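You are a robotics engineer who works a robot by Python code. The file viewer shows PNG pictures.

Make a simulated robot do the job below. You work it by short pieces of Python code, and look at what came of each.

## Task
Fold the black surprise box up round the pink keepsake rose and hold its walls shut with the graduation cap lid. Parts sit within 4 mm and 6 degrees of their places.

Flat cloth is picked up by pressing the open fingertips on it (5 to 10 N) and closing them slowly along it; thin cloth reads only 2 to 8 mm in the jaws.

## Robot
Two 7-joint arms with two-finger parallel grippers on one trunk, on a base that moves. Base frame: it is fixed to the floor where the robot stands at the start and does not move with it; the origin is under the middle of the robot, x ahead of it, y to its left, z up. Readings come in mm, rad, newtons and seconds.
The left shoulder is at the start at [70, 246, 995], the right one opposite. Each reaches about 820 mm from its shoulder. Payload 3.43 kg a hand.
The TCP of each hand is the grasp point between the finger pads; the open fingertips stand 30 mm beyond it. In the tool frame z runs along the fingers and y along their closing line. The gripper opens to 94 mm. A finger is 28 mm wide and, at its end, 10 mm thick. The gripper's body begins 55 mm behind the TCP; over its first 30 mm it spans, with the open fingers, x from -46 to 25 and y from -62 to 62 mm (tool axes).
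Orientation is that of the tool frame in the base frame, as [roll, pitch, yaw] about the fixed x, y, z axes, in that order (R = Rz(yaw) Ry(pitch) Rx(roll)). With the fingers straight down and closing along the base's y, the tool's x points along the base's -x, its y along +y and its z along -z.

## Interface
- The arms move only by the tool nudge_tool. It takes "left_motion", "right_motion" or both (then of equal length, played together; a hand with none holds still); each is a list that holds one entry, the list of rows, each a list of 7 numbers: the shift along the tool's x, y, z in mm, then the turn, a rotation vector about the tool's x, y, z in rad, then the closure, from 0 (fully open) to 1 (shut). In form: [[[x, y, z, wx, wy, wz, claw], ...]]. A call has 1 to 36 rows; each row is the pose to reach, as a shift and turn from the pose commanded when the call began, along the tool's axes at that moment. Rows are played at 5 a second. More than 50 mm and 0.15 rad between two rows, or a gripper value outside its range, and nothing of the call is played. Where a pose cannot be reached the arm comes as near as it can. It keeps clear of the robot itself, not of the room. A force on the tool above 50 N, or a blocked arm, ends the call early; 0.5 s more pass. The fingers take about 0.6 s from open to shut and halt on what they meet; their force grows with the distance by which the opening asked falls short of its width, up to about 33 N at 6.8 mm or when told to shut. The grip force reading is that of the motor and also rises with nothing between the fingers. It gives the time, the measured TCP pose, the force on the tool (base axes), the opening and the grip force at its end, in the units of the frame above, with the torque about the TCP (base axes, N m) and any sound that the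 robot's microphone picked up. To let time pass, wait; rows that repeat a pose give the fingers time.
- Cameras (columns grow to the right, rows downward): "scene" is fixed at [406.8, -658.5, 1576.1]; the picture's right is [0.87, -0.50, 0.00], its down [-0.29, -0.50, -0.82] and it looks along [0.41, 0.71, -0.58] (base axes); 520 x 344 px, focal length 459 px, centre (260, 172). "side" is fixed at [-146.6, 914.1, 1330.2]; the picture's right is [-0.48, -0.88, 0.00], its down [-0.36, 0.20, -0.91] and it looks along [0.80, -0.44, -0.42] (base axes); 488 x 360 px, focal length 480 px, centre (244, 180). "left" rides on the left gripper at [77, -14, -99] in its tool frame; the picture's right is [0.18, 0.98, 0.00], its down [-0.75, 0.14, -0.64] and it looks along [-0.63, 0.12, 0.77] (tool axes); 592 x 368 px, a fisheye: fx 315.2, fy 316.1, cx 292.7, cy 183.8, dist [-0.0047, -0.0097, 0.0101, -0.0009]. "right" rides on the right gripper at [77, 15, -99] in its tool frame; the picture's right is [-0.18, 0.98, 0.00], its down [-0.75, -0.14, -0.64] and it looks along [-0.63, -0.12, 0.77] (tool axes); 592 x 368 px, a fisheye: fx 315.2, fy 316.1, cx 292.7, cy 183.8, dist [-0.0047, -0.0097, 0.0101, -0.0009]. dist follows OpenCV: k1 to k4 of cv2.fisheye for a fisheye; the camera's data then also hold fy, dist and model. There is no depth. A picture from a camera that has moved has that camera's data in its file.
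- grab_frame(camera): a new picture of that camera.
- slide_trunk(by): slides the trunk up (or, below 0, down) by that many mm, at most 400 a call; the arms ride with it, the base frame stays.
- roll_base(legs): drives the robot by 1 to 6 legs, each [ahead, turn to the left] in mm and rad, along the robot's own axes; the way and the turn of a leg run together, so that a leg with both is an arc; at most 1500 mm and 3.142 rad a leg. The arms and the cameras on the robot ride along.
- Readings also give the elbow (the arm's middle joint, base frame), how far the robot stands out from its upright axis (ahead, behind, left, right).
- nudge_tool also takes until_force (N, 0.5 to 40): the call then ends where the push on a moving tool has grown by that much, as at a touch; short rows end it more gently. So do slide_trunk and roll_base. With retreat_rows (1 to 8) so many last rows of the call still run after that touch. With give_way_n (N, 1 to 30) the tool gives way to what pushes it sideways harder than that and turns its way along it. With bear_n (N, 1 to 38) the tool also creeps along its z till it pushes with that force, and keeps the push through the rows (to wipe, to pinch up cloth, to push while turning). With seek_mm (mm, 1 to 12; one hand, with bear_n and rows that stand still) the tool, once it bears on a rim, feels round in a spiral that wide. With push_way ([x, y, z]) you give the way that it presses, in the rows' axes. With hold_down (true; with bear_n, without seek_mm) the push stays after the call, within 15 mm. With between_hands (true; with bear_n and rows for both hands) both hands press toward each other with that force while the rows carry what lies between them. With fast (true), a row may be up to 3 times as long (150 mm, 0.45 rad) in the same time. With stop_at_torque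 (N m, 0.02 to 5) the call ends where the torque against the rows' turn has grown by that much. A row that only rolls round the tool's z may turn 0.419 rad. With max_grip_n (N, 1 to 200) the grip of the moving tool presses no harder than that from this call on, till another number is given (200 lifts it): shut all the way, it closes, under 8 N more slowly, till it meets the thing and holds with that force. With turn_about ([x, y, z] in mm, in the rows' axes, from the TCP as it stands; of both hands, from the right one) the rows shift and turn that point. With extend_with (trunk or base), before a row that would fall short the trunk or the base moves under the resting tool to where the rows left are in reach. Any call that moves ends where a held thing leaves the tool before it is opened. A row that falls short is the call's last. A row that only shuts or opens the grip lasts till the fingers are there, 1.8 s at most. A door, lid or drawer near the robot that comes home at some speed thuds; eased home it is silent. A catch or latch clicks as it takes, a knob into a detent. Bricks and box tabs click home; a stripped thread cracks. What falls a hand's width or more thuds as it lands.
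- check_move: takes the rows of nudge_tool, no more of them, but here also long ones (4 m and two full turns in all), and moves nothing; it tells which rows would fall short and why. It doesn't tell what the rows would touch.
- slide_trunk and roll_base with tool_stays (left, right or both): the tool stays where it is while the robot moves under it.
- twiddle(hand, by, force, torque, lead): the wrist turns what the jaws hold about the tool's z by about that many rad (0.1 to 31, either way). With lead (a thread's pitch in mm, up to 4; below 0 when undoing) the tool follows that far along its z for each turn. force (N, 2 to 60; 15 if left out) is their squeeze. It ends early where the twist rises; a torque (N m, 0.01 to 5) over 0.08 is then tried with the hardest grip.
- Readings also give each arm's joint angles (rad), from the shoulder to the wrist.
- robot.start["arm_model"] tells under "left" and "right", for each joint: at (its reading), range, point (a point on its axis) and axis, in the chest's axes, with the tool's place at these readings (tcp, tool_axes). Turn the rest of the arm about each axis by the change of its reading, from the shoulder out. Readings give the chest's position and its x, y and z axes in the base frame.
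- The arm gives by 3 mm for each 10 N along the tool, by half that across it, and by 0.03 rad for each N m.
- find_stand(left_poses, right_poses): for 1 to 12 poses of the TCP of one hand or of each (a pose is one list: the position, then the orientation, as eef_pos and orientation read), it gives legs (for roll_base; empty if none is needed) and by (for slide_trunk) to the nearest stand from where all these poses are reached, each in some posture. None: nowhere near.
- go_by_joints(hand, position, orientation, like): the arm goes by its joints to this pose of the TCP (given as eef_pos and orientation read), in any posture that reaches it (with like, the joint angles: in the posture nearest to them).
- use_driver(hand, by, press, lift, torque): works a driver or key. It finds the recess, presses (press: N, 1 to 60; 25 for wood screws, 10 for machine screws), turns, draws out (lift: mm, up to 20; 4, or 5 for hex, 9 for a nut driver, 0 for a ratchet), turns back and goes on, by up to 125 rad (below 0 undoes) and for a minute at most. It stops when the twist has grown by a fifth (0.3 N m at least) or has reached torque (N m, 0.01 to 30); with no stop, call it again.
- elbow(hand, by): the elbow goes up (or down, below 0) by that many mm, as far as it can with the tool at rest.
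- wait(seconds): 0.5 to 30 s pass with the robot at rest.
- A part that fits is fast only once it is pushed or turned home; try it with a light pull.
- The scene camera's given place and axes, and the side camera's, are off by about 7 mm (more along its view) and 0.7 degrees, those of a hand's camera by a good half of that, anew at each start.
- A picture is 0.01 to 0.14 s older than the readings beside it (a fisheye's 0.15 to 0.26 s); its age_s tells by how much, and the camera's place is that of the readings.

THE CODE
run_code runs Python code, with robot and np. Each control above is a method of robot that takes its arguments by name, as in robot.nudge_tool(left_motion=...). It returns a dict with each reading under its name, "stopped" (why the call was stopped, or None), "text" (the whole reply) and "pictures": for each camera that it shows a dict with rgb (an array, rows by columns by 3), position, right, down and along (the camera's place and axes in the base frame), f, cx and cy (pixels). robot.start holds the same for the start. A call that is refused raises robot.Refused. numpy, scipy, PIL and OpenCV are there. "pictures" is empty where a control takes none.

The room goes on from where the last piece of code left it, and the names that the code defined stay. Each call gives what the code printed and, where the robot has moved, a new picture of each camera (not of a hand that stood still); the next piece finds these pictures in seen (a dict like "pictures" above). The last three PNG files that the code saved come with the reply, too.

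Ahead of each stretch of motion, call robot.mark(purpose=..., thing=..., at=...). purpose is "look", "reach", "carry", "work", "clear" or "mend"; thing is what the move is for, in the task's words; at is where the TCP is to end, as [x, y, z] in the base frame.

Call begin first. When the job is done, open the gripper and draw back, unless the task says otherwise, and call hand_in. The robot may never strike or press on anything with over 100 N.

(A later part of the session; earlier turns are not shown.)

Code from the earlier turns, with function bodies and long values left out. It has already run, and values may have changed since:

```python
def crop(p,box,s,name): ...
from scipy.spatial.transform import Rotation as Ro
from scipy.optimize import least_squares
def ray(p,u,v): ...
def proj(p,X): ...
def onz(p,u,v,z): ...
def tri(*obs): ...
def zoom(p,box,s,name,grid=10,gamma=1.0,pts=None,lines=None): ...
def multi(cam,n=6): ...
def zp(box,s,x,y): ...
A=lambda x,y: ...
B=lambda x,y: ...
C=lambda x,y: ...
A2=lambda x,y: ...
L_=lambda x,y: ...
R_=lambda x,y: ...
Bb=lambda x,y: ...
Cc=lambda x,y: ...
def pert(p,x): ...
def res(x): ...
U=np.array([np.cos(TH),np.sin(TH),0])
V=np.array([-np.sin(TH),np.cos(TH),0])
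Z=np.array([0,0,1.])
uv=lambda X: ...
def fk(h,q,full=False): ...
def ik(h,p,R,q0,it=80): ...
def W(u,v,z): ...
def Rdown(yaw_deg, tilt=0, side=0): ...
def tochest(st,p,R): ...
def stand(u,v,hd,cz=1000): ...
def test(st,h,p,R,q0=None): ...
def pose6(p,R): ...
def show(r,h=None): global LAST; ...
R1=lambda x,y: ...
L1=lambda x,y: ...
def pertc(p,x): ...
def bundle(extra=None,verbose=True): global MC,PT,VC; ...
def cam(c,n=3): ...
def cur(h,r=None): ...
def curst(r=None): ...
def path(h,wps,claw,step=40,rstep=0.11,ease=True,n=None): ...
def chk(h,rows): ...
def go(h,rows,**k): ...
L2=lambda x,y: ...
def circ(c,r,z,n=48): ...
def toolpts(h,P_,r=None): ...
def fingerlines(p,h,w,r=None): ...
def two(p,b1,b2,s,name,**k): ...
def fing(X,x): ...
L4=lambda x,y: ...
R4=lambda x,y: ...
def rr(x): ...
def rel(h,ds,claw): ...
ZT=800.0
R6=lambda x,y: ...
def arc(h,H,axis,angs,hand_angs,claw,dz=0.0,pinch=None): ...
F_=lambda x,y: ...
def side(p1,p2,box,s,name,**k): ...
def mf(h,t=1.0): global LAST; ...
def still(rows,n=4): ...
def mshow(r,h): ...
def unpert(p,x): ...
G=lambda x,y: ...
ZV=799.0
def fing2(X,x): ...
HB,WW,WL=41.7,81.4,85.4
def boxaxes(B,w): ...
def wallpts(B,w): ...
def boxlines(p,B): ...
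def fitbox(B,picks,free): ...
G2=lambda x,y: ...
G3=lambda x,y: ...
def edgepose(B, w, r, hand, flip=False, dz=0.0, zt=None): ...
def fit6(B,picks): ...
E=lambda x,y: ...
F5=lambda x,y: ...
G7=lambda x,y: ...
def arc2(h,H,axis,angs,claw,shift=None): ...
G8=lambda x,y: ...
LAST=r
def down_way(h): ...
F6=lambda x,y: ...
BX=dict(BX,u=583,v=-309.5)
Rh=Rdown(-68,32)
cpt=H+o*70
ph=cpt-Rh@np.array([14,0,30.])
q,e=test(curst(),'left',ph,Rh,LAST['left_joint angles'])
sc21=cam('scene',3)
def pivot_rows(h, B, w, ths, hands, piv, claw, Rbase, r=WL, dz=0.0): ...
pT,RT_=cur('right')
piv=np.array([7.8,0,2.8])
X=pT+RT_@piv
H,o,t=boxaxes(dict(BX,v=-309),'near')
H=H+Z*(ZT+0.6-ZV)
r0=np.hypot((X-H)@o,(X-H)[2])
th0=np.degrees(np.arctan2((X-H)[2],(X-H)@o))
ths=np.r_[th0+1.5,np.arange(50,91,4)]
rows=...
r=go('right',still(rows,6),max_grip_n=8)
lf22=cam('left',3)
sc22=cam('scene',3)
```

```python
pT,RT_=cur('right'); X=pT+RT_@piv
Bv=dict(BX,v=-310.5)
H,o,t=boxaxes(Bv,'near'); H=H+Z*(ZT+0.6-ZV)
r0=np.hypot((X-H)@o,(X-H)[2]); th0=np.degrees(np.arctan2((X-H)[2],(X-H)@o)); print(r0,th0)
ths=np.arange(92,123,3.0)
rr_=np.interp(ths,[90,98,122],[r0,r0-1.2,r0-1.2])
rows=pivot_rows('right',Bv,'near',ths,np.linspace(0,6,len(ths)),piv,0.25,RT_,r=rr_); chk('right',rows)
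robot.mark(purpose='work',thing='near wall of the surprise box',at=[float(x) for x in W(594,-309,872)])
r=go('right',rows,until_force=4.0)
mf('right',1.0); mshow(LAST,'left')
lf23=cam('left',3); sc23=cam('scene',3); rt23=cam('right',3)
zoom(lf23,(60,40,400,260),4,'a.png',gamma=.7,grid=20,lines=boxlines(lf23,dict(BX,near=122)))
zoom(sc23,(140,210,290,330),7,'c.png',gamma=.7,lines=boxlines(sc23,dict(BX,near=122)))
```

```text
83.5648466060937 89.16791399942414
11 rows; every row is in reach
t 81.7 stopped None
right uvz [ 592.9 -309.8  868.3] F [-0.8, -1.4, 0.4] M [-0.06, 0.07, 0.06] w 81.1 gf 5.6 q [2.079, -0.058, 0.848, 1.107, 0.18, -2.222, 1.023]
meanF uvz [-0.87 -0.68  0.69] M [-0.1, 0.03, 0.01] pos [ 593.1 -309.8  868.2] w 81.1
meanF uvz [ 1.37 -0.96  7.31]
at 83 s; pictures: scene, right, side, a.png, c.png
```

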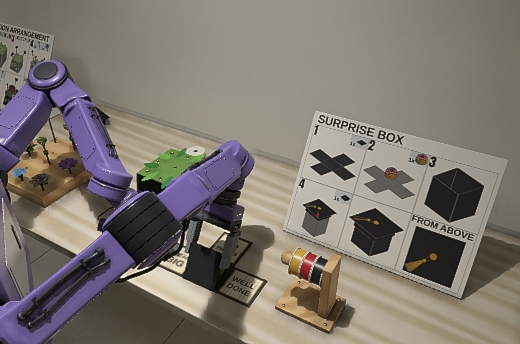

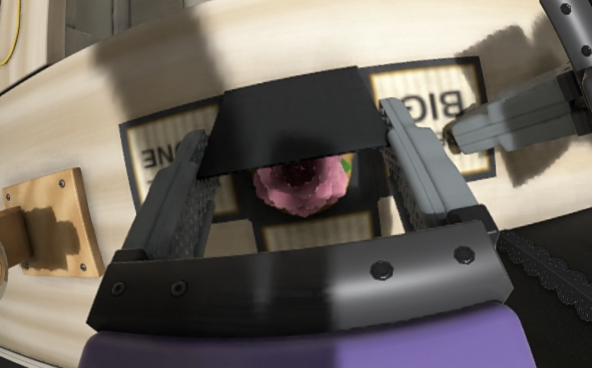

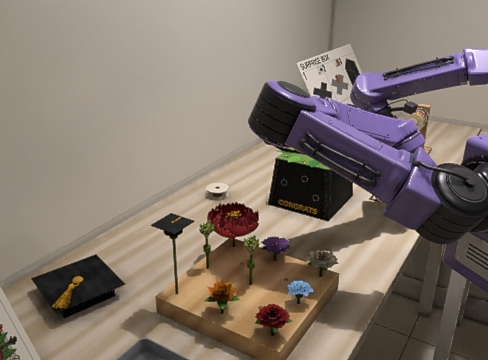

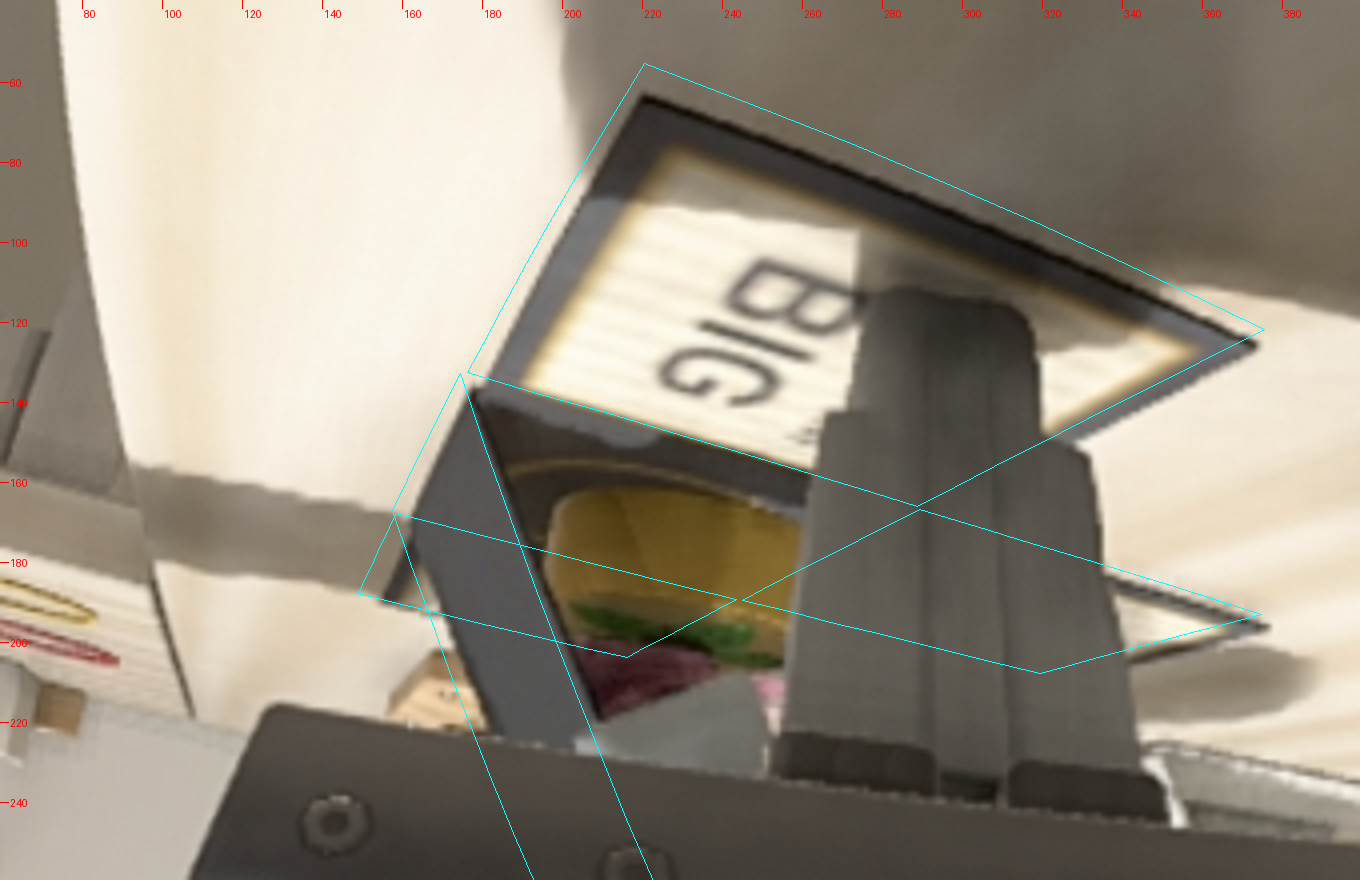

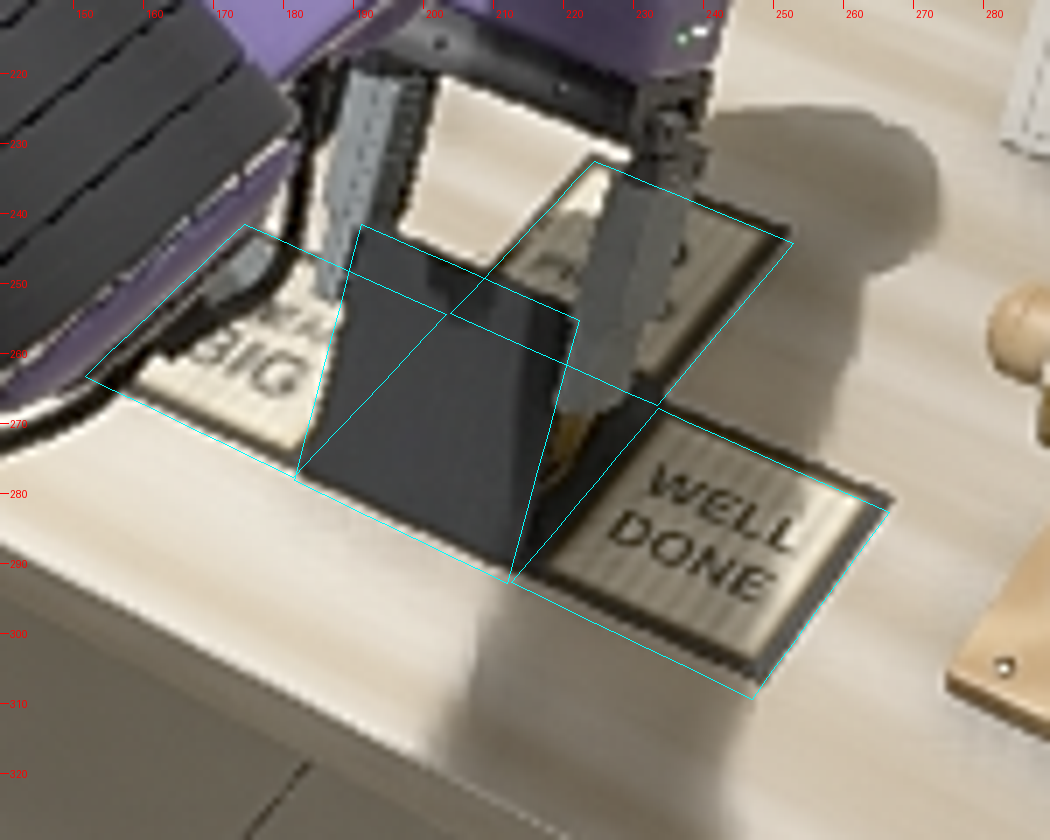

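```python
F=mf('right',4.0); mshow(LAST,'left'); F=mf('right',4.0); mshow(LAST,'left')
pT,RT_=cur('right'); X=pT+RT_@piv
r0=np.hypot((X-H)@o,(X-H)[2]); th0=np.degrees(np.arctan2((X-H)[2],(X-H)@o)); print(r0,th0)
ths=np.linspace(th0-2,th0-22,6)
rows=pivot_rows('right',Bv,'near',ths,ths-th0,piv,0.25,RT_,r=r0)
robot.mark(purpose='clear',thing='near wall of the surprise box',at=[float(x) for x in W(560,-309,882)])
r=go('right',still(rows,8)); mshow(r,'right'); mshow(r,'left')
r=go('right',[[0,0,0,0,0,0,0.0]]*4)
lf24=cam('left',3); sc24=cam('scene',3); rt24=cam('right',3)
zoom(rt24,(130,0,470,260),3.8,'a.png',grid=20,gamma=.7,lines=boxlines(rt24,dict(BX,near=64)))
zoom(sc24,(140,210,290,330),7,'c.png',gamma=.7,lines=boxlines(sc24,dict(BX,near=64)))
```

```text
meanF uvz [-0.61 -0.53  0.47] M [-0.09, -0.01, 0.0] pos [ 593.1 -309.8  868.2] w 81.1
meanF uvz [ 1.47 -1.03  7.19]
meanF uvz [-0.39 -0.33  0.5 ] M [-0.06, 0.05, 0.03] pos [ 593.1 -309.8  868.2] w 81.1
meanF uvz [ 1.34 -1.04  6.95]
81.88756327735855 122.26757291855589
t 93.6 stopped None
right uvz [ 564.7 -309.7  883.3] F [1.3, -2.5, 0.4] M [-0.19, -0.12, 0.0] w 81.0 gf 6.3 q [2.274, 0.264, 0.956, 1.634, -0.312, -1.644, 0.918]
meanF uvz [ 0.23 -2.59 -0.57]
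meanF uvz [0.8  1.42 7.83]
t 94.8 stopped None
right uvz [ 565.5 -310.1  883.2] F [0.1, 0.4, -0.1] M [0.0, 0.0, 0.02] w 93.8 gf 0.1 q [2.274, 0.271, 0.96, 1.644, -0.323, -1.634, 0.909]
at 95 s; pictures: scene, right, side, a.png, c.png
```

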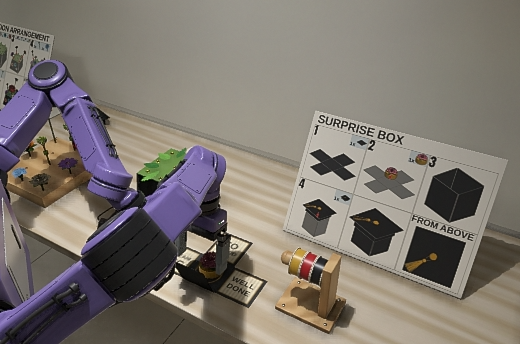

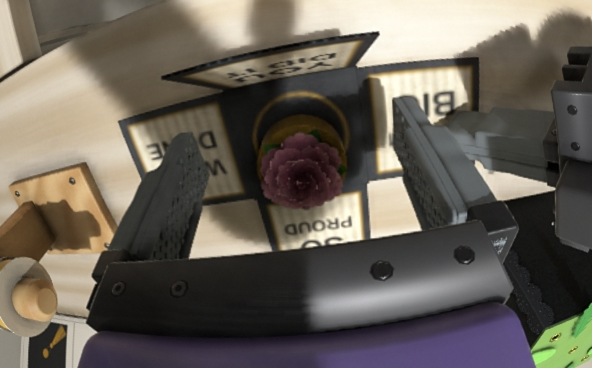

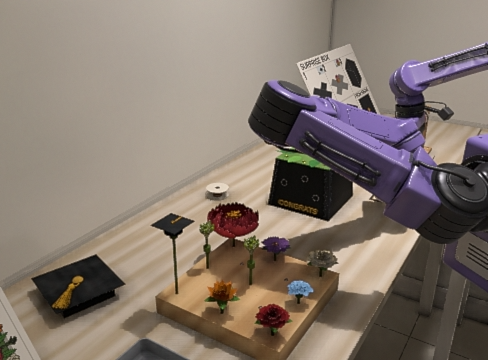

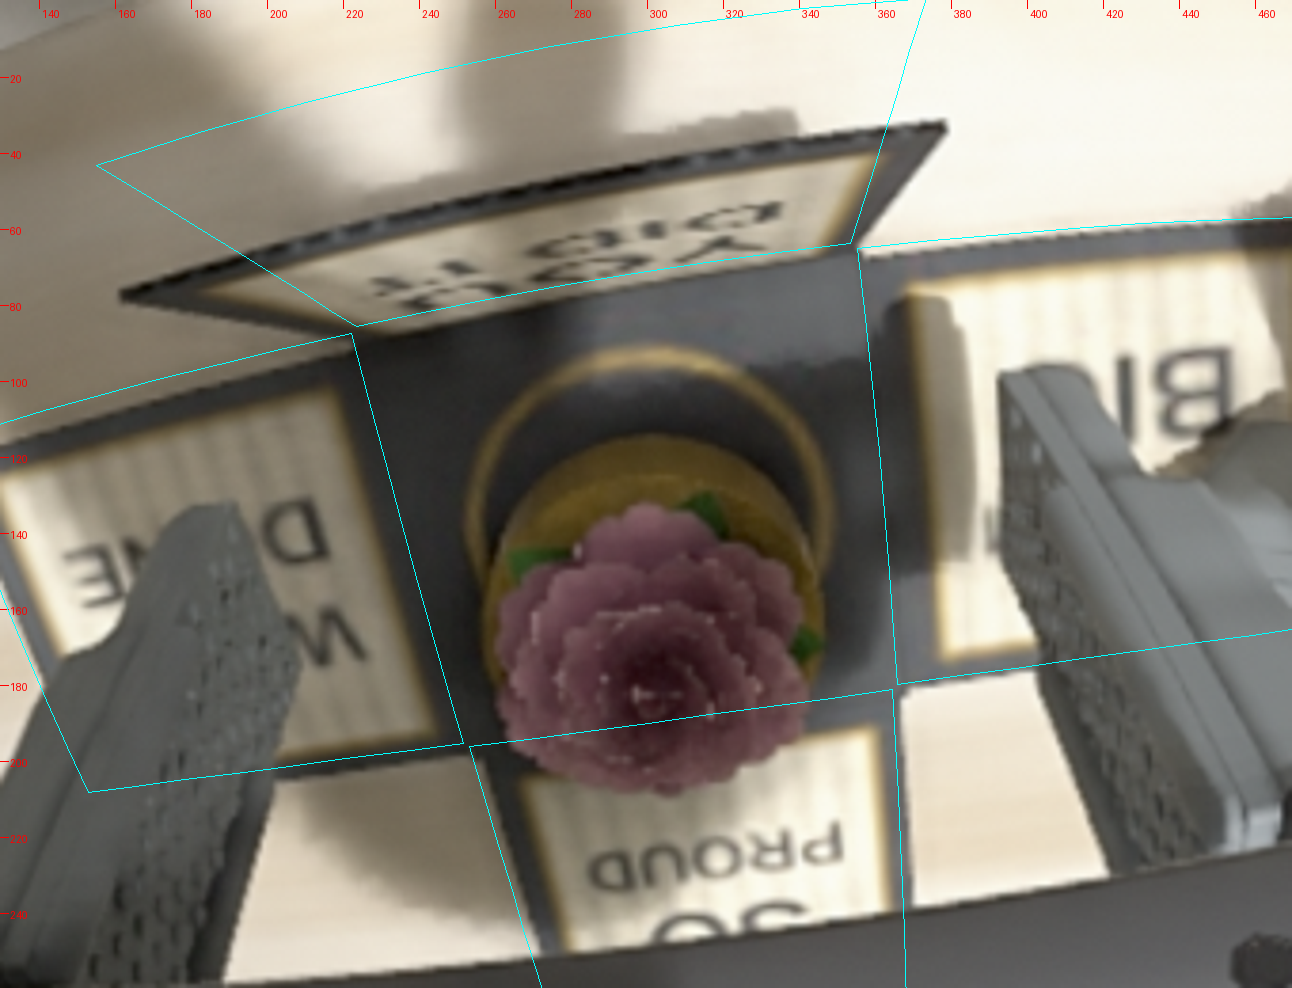

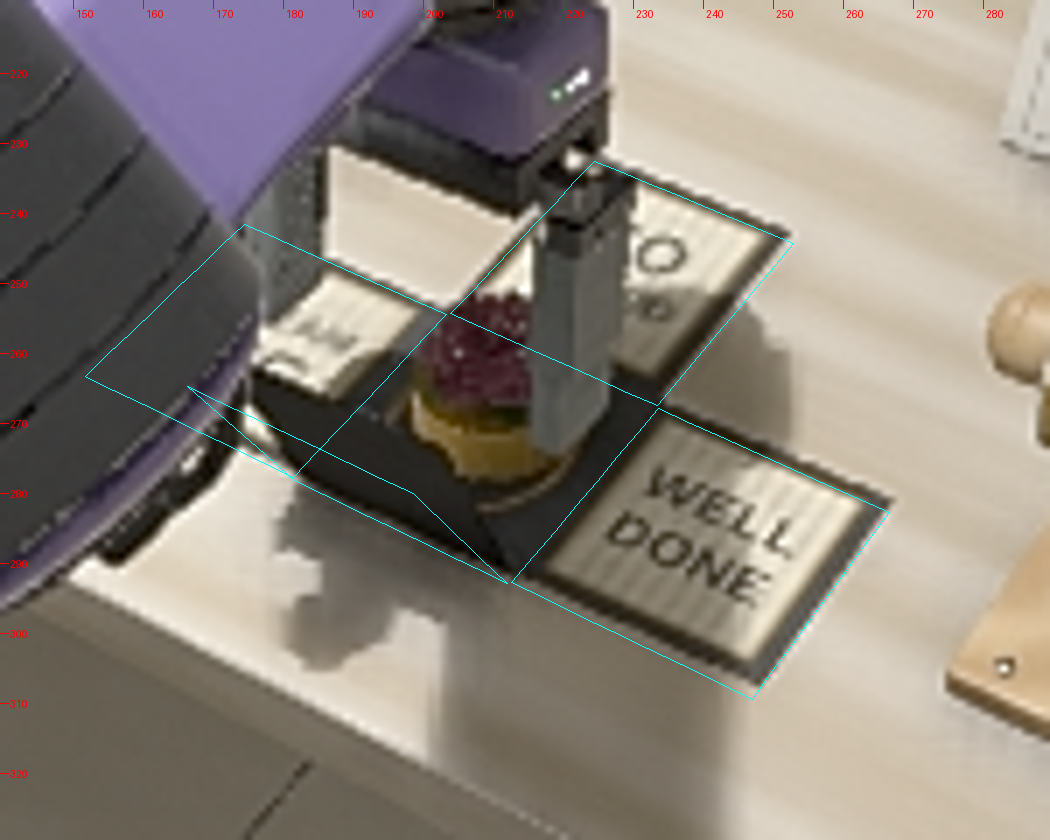

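```python
G9=lambda x,y:zp((130,0),3.8,x,y); E2=lambda x,y:zp((140,210),7,x,y)
picks=[(rt24,'near',1,G9(947,126)),(rt24,'near',2,G9(118,296)),(rt24,'left',3,G9(864,259)),(rt24,'left',0,G9(900,690)),(rt24,'right',3,G9(480,757)),
(sc24,'right',1,E2(759,686)),(sc24,'right',2,E2(894,500)),(sc24,'far',1,E2(794,234))]
BX=fitbox(dict(BX,near=75),picks,['u','v','yaw','near'])
zoom(lf24,(60,40,400,260),4,'a.png',gamma=.7,grid=20,lines=boxlines(lf24,BX))
zoom(sc24,(140,210,290,330),7,'c.png',gamma=.7,lines=boxlines(sc24,BX))
```

```text
{'u': 585.65, 'v': -308.4, 'yaw': 0.96, 'near': 71.31, 'far': 0, 'left': 0, 'right': 0} res [ 1.3 -0.4 -1.   0.3 -0.7  0.4  1.9  0.6 -0.9 -0.2  0.   0.1 -0.3 -0.
 -0.5  0. ]
at 95 s; pictures: a.png, c.png
```

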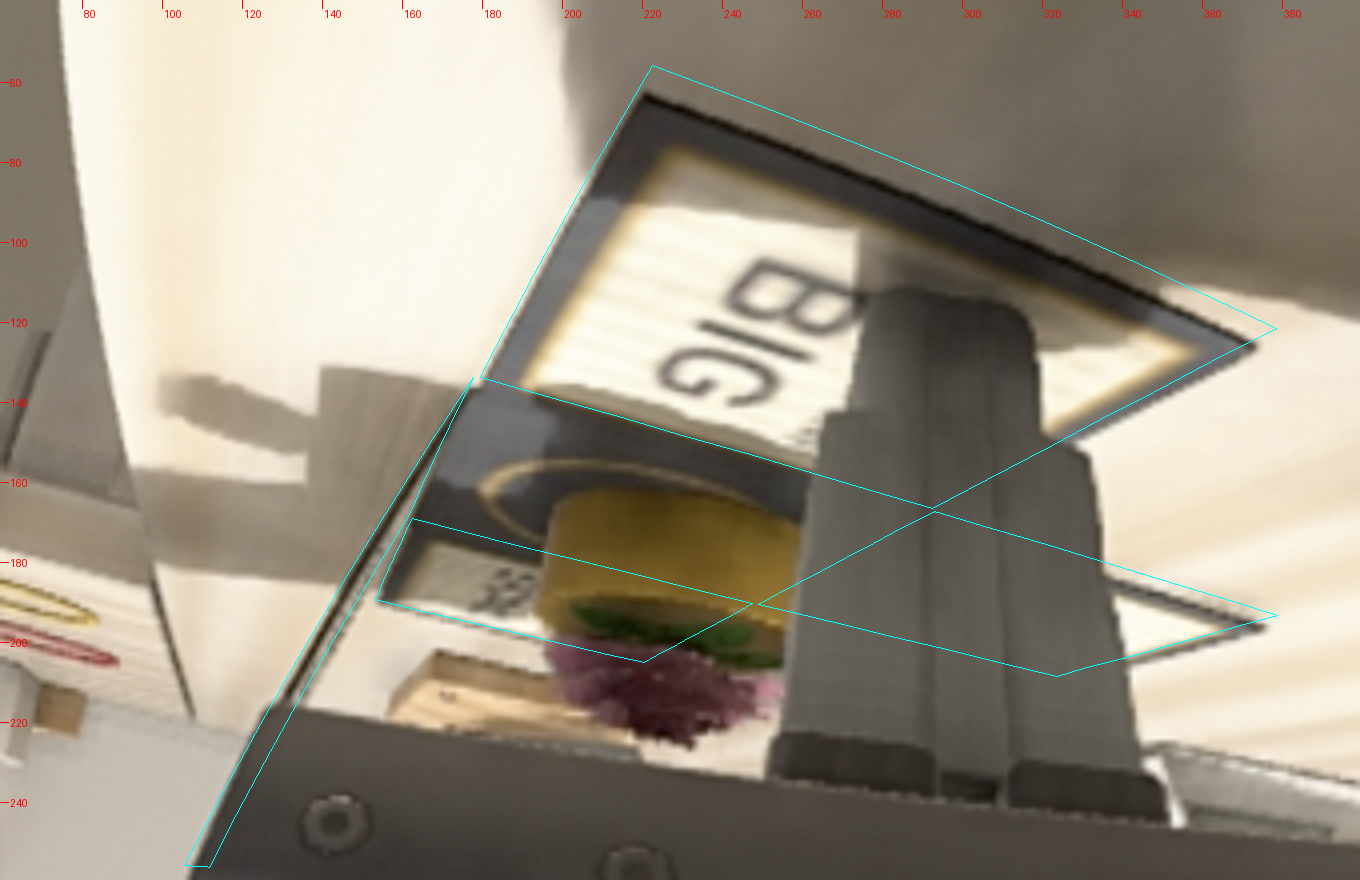

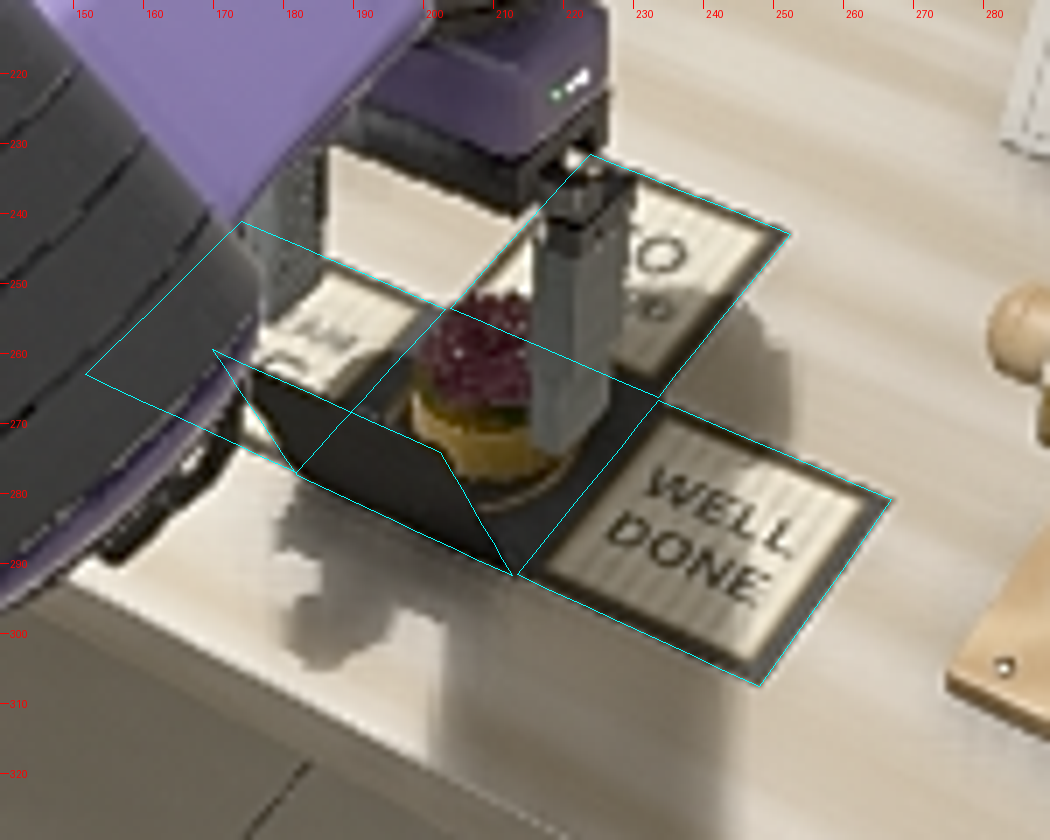

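```python
qL=LAST['left_joint angles']; qR=LAST['right_joint angles']; st=curst()
print('left, yaw -90')
for v_,z_,tl in[(-190,830,0),(-190,830,8),(-240,900,-15),(-240,900,0),(-180,870,30),(-260,890,20),(-320,860,0),(-320,860,10)]:
    q,e=test(st,'left',W(585,v_,z_),Rdown(-90,tl),qL); print(v_,z_,tl,q.round(2),round(e,3),uv(np.array([st[0],st[1],st[3]])+Ro.from_euler('z',st[2]).apply(fk('left',q,True)[2][3])))
print('right')
for nm,p_,R_ in[('rose',W(599,-308,835),Rdown(0)),('rose park',W(690,-420,835),Rdown(0)),('far',W(703,-308,830),Rdown(0)),('far up',W(640,-308,905),Rdown(0,20)),('far end',W(545,-308,880),Rdown(0,30)),
  ('right',W(585,-426,830),Rdown(-90)),('right+90',W(585,-426,830),Rdown(90)),('right up',W(585,-370,900),Rdown(-90,15)),('right push',W(585,-440,870),Rdown(90,10)),('right push2',W(585,-300,870),Rdown(90,0)),('left',W(585,-190,830),Rdown(-90))]:
    q,e=test(st,'right',p_,R_,qR); print(nm,q.round(2),round(e,3))
```

```text
left, yaw -90
-190 830 0 [ 2.79 -0.13  0.52  2.32  1.8   0.19 -2.27] 0.429 [ 478.9   45.1 1253.8]
-190 830 8 [ 2.7   0.16  0.53  2.29  1.5   0.37 -2.27] 0.405 [ 544.   102.  1244.9]
-240 900 -15 [ 2.81 -0.05  0.6   2.16  1.84  0.57 -2.27] 0.901 [ 484.6   66.  1260.2]
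-240 900 0 [ 2.74  0.18  0.65  2.18  1.54  0.6  -2.27] 0.695 [ 536.7  111.9 1250.8]
-180 870 30 [ 2.44  0.77  0.86  2.33  1.59  0.79 -2.96] 0.0 [ 639.7  224.6 1152.4]
-260 890 20 [ 2.75  0.26  0.62  2.16  1.51  0.38 -2.27] 0.499 [ 545.5  131.6 1248.7]
-320 860 0 [ 2.59  0.1   0.69  1.92  1.52  0.63 -2.27] 0.825 [ 552.3   70.2 1230.8]
-320 860 10 [ 2.59  0.12  0.68  1.94  1.51  0.52 -2.27] 0.68 [ 556.2   76.5 1230.5]
right
rose [ 2.17  0.26  0.95  1.65 -0.58 -1.37  0.87] 0.0
rose park [ 1.92  0.13  0.97  0.96 -0.47 -1.62  0.56] 0.0
far [ 1.96 -0.03  0.99  1.04 -0.45 -1.56  0.74] 0.001
far up [ 2.28  0.35  1.01  1.72 -0.81 -1.13  0.89] 0.0
far end [ 2.48  0.62  0.86  2.25 -1.27 -0.86  1.17] 0.0
right [ 2.36  0.22  0.51  1.58 -0.28 -1.17  1.91] 0.0
right+90 [ 1.85  0.61  1.28  1.58 -0.81 -1.73 -0.7 ] 0.0
right up [ 2.61 -0.    0.56  1.67 -0.27 -1.26  2.15] 0.001
right push [ 1.86  0.65  1.34  1.46 -0.59 -1.82 -0.8 ] 0.0
right push2 [ 1.94  0.42  1.34  1.7  -0.71 -1.76 -0.39] 0.0
left [ 2.53 -0.21  0.76  1.7  -0.09 -1.03  2.24] 0.0
at 95 s; pictures: none, as the robot has not moved
```

```python
Q=np.array([onz(rt24,*G9(*a),ZV+1.2) for a in[(655,434),(570,458),(740,452),(520,510),(790,495)]])
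s_=least_squares(lambda x:np.linalg.norm(Q[:,:2]-x[:2],axis=1)-28,W(598,-308,0)[:2]); rc=np.r_[s_.x,0]; print(uv(rc),s_.fun.round(1))
Rg=Rdown(0)
g=W(598,-308.7,ZT+1.2+3.5+30)
robot.mark(purpose='mend',thing='pink keepsake rose',at=[float(x) for x in g])
rows=path('right',[(g+Z*32-U*3,Rdown(0,-2)),(g,Rg)],[0,0.2],step=18); chk('right',rows)
r=go('right',rows)
r=go('right',[[0,0,0,0,0,0,1.0]],max_grip_n=12)
rt25=cam('right',3); zoom(rt25,(180,60,420,250),5,'a.png',gamma=.6,grid=20)
```

```text
[ 596.  -308.5    0. ] [-0.1  0.1  0.1 -0.1 -0.1]
6 rows; every row is in reach
t 96.5 stopped None
right uvz [ 596.4 -307.7  834.8] F [0.3, 0.5, 0.1] M [0.02, -0.01, 0.01] w 76.7 gf 0.1 q [2.182, 0.257, 0.944, 1.651, -0.569, -1.365, 0.869]
t 99.1 stopped None
right uvz [ 595.9 -307.7  834.6] F [-0.2, -0.5, 0.9] M [-0.02, -0.03, -0.01] w 54.6 gf 9.8 q [2.175, 0.265, 0.956, 1.655, -0.583, -1.374, 0.881]
at 99 s; pictures: scene, right, side, a.png
```

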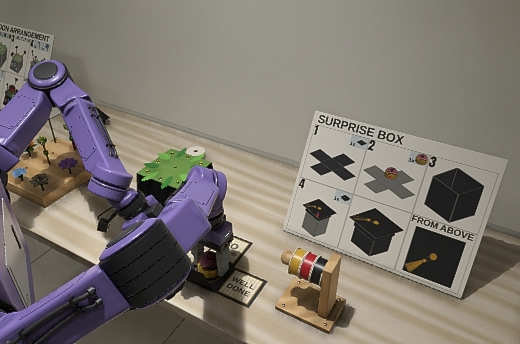

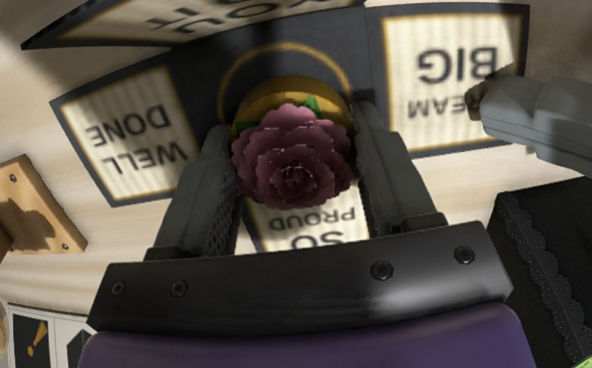

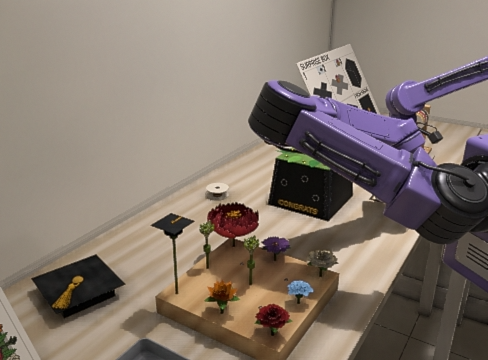

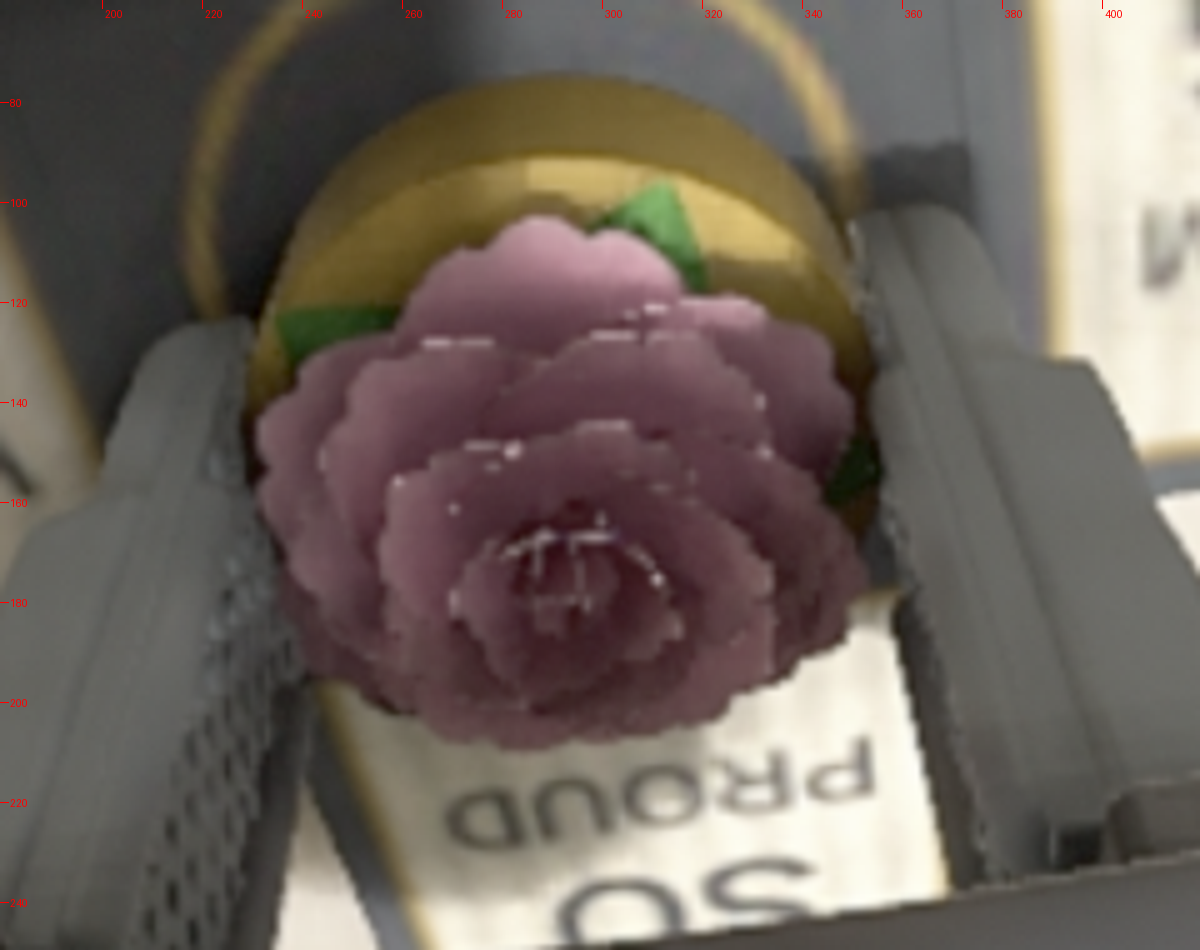

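```python
pT,RT_=cur('right'); ROSEGRIP=pT.copy()
park=W(692,-422,pT[2]-1.2)
robot.mark(purpose='carry',thing='pink keepsake rose',at=[float(x) for x in park])
r=go('right',path('right',[(pT+Z*16+U*6,Rg),(W(665,-385,pT[2]+22),Rg),(park+Z*5,Rg)],1.0,step=22))
r=go('right',rel('right',[-Z*k for k in np.arange(1.5,10,1.5)],1.0),until_force=2.0)
PARK=cur('right')[0].copy()
robot.mark(purpose='clear',thing='pink keepsake rose',at=[float(x) for x in PARK+Z*55])
r=go('right',[[0,0,0,0,0,0,0.22]],max_grip_n=200)
pf,Rf=edgepose(BX,'far',76,0,flip=True,zt=0)
robot.mark(purpose='reach',thing='far wall of the surprise box',at=[float(x) for x in pf])
rows=path('right',[(PARK+Z*42,Rg),(W(698,-375,888),Rg),(pf+Z*35,Rf)],0.0,step=22)
for i,row in enumerate(rows): row[6]=float(np.interp(i,[2,len(rows)-2],[0.22,0]))
r=go('right',rows)
rt26=cam('right',3); zoom(rt26,(130,0,470,260),3.8,'a.png',grid=20,gamma=.7,lines=boxlines(rt26,BX))
```

```text
t 102.0 stopped None
right uvz [ 692.2 -422.6  838.1] F [-0.4, -0.5, 0.3] M [-0.02, -0.02, 0.01] w 54.6 gf 9.7 q [1.916, 0.119, 0.97, 0.929, -0.457, -1.644, 0.548]
t 103.8 stopped stopped in row 6 (right hand): the force on the tool changed by as much as was asked; the commanded pose now lies on the row's line, as far along as the tool got
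right uvz [ 693.  -423.   832.9] F [-0.3, 0.3, 0.1] M [0.01, 0.0, 0.0] w 54.6 gf 10.1 q [1.913, 0.117, 0.963, 0.935, -0.464, -1.628, 0.546]
t 104.6 stopped None
right uvz [ 693.1 -423.2  832.6] F [0.1, -0.2, 0.1] M [-0.03, 0.0, -0.02] w 73.7 gf 0.0 q [1.913, 0.119, 0.963, 0.935, -0.464, -1.628, 0.546]
t 107.3 stopped None
right uvz [ 703.3 -307.6  863.9] F [-0.2, 0.5, -0.8] M [0.01, 0.0, 0.01] w 93.8 gf 0.0 q [2.011, -0.047, 0.997, 1.004, -0.375, -1.641, 0.744]
at 107 s; pictures: scene, right, side, a.png
```

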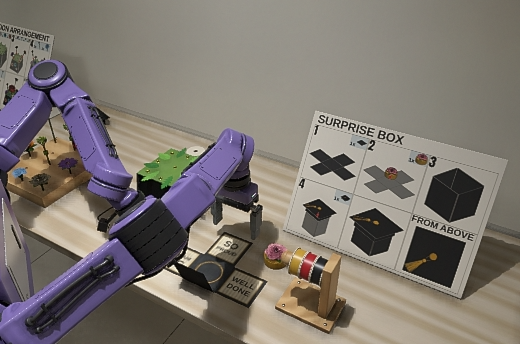

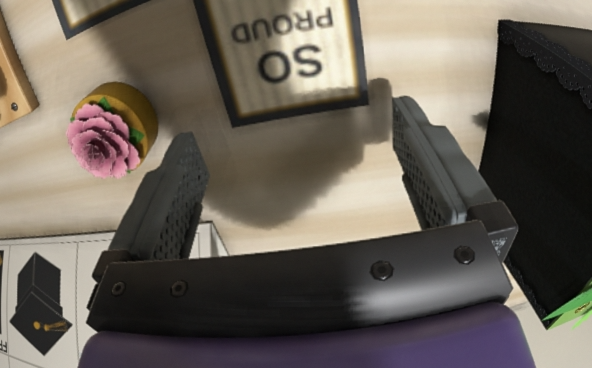

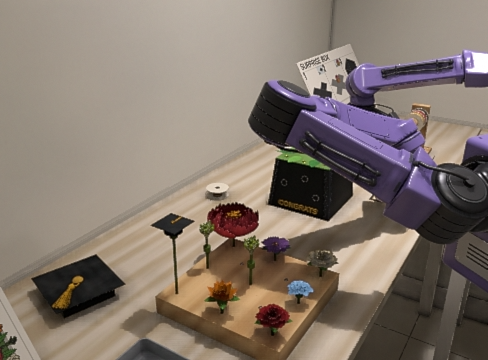

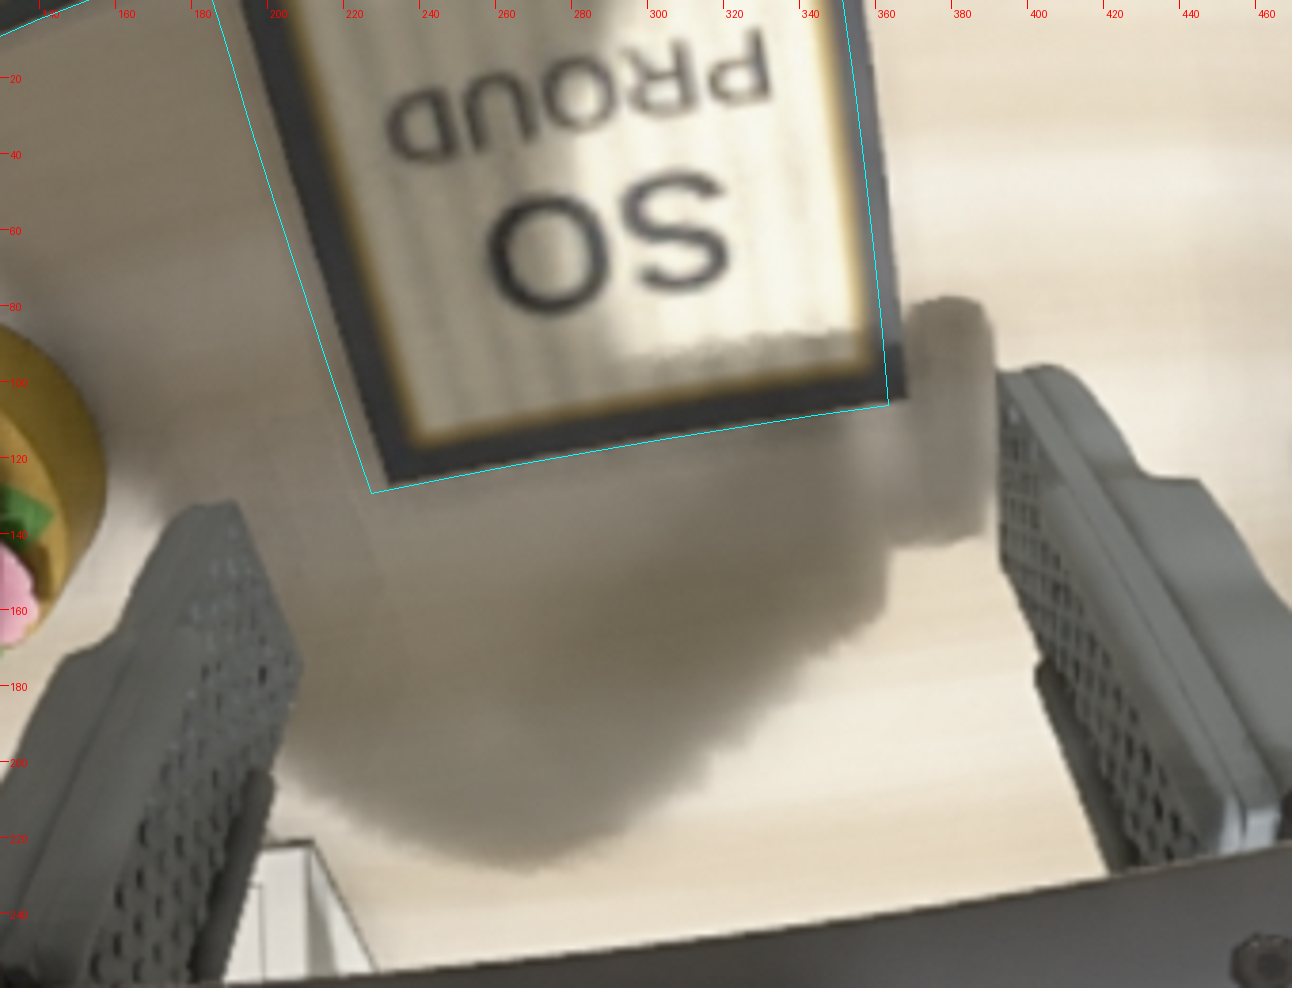

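```python
for a in[(388,485),(908,399),(240,0),(863,0)]: print(uv(onz(rt26,*G9(*a),ZV)))
sc26=cam('scene',3)
picks=[(rt26,'far',1,G9(388,485)),(rt26,'far',2,G9(908,399)),(rt26,'right',2,(67,40))]
BX=fitbox(BX,picks,['u','v','yaw'])
zoom(sc26,(140,210,290,330),7,'c.png',gamma=.7,lines=boxlines(sc26,BX))
```

```text
[ 712.5 -344.   799. ]
[ 711.4 -262.6  799. ]
[ 634.5 -344.6  799. ]
[ 650.6 -263.9  799. ]
{'u': 585.01, 'v': -304.99, 'yaw': 0.85, 'near': 71.31, 'far': 0, 'left': 0, 'right': 0} res [ 0.4  0.2  0.3  0.1 -2.9 -0.1]
at 107 s; pictures: c.png
```

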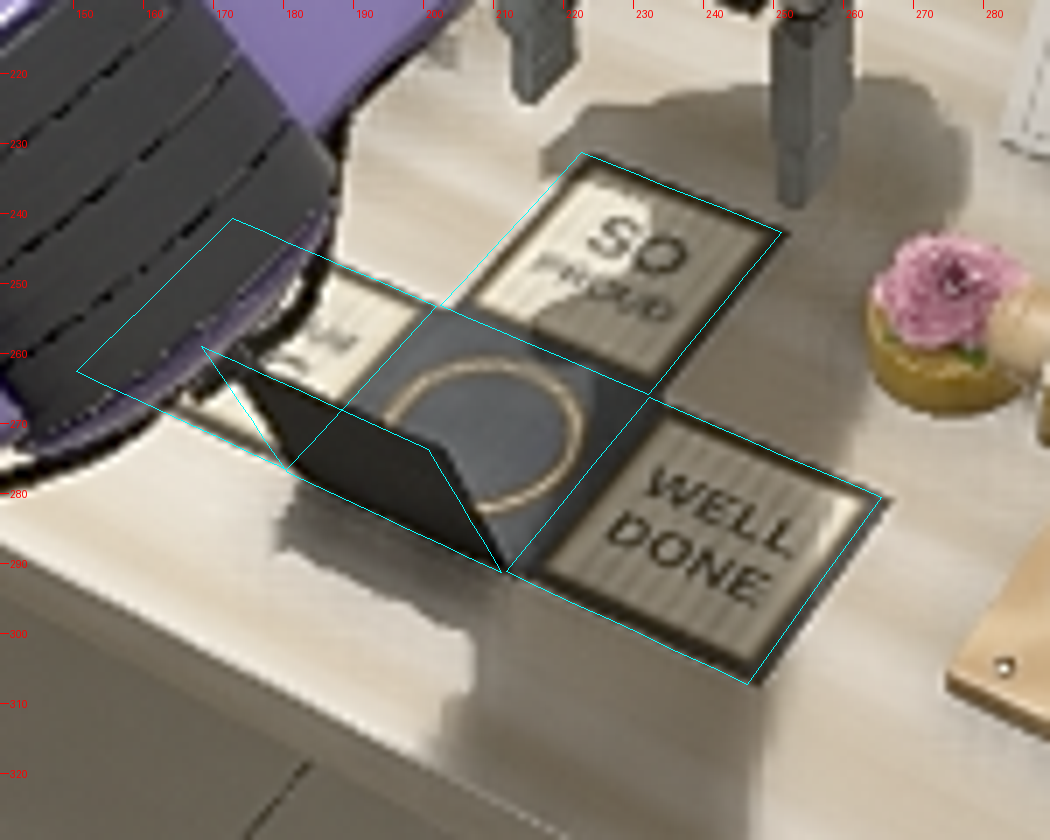

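```python
pf,Rf=edgepose(BX,'far',76,0,flip=True,zt=0)
r=go('right',path('right',[(pf+Z*5,Rf)],0.0,step=16))
r=go('right',rel('right',[-Z*k for k in np.arange(1.5,12,1.5)],0.0),until_force=3.0)
r=go('right',rel('right',[-Z*1.3]*3,0.0)); mshow(r,'right')
rt27=cam('right',3)
two(rt27,(160,110,260,220),(340,75,440,185),6.5,'a.png',gamma=.6)
print(Ro.from_matrix(Rf.T@cur('right')[1]).as_rotvec().round(3))
```

```text
t 108.8 stopped None
right uvz [ 703.4 -303.4  834.7] F [-0.3, -0.5, -0.1] M [0.0, 0.03, 0.0] w 93.8 gf 0.1 q [1.981, -0.054, 0.967, 1.038, -0.422, -1.557, 0.726]
t 110.5 stopped stopped in row 6 (right hand): the force on the tool changed by as much as was asked; the commanded pose now lies on the row's line, as far along as the tool got
right uvz [ 702.6 -303.   830.3] F [0.2, 0.7, -0.5] M [0.01, -0.05, 0.01] w 93.8 gf 0.1 q [1.976, -0.056, 0.96, 1.04, -0.426, -1.545, 0.723]
t 111.2 stopped None
right uvz [ 702.7 -303.2  830.2] F [1.2, -0.5, 1.1] M [0.09, 0.07, -0.01] w 93.8 gf 0.0 q [1.974, -0.056, 0.962, 1.04, -0.426, -1.545, 0.721]
meanF uvz [0.17 0.14 1.7 ]
[ 0.001 -0.001 -0.   ]
at 111 s; pictures: scene, right, side, a.png
```

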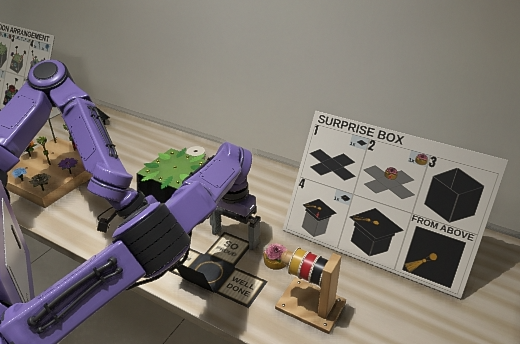

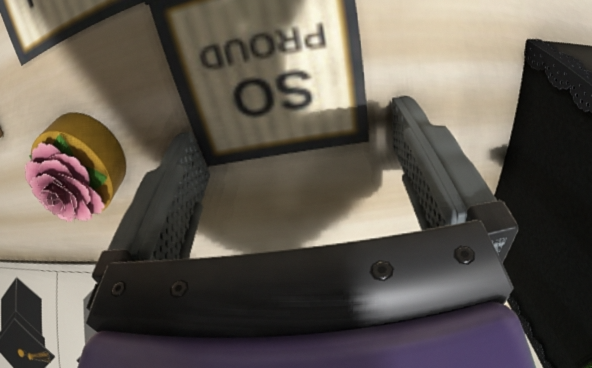

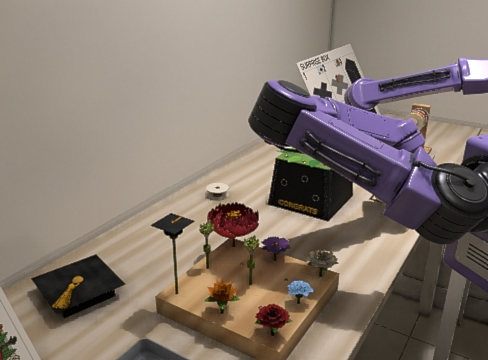

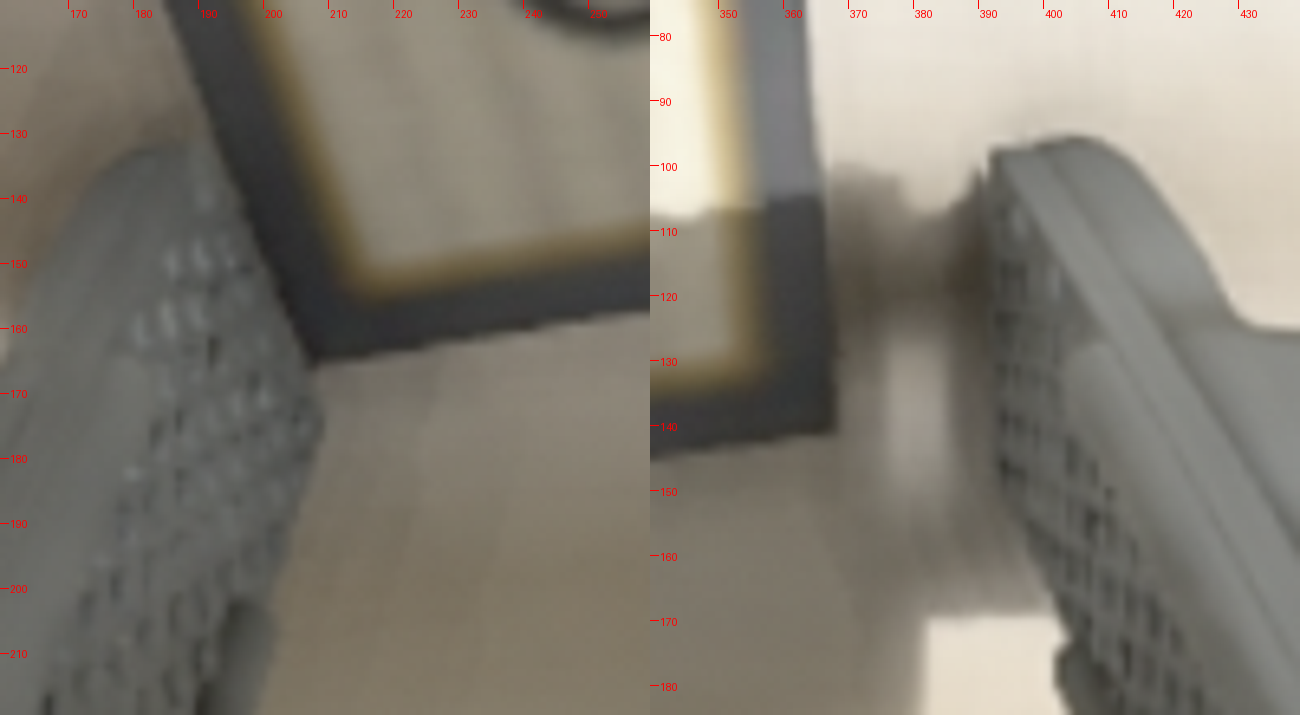

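```python
BX.update(u=585.5,v=-309.0,yaw=0.9)
def MU(r,h): M=np.array(r[h+'_moment']); return np.array([M@U,M@V,M[2]]).round(2)
rows=rel('right',[-V*2+Z*0.5,-V*4.5+Z*0.3,-V*5.2-Z*0.6,-V*5.2-Z*1.0,-V*5.2-Z*1.0,-V*5.2-Z*1.0],0.0)
r=go('right',rows); mshow(r,'right'); print(MU(r,'right'))
rt27=cam('right',3)
two(rt27,(160,110,260,220),(340,75,440,185),6.5,'a.png',gamma=.6)
```

```text
t 112.5 stopped None
right uvz [ 702.7 -307.2  830.1] F [-1.6, 0.1, 3.9] M [0.12, 0.1, 0.0] w 93.9 gf 0.2 q [1.972, -0.051, 0.958, 1.035, -0.424, -1.546, 0.71]
meanF uvz [-1.78  0.94  4.52]
[0.15 0.03 0.  ]
at 113 s; pictures: scene, right, side, a.png
```

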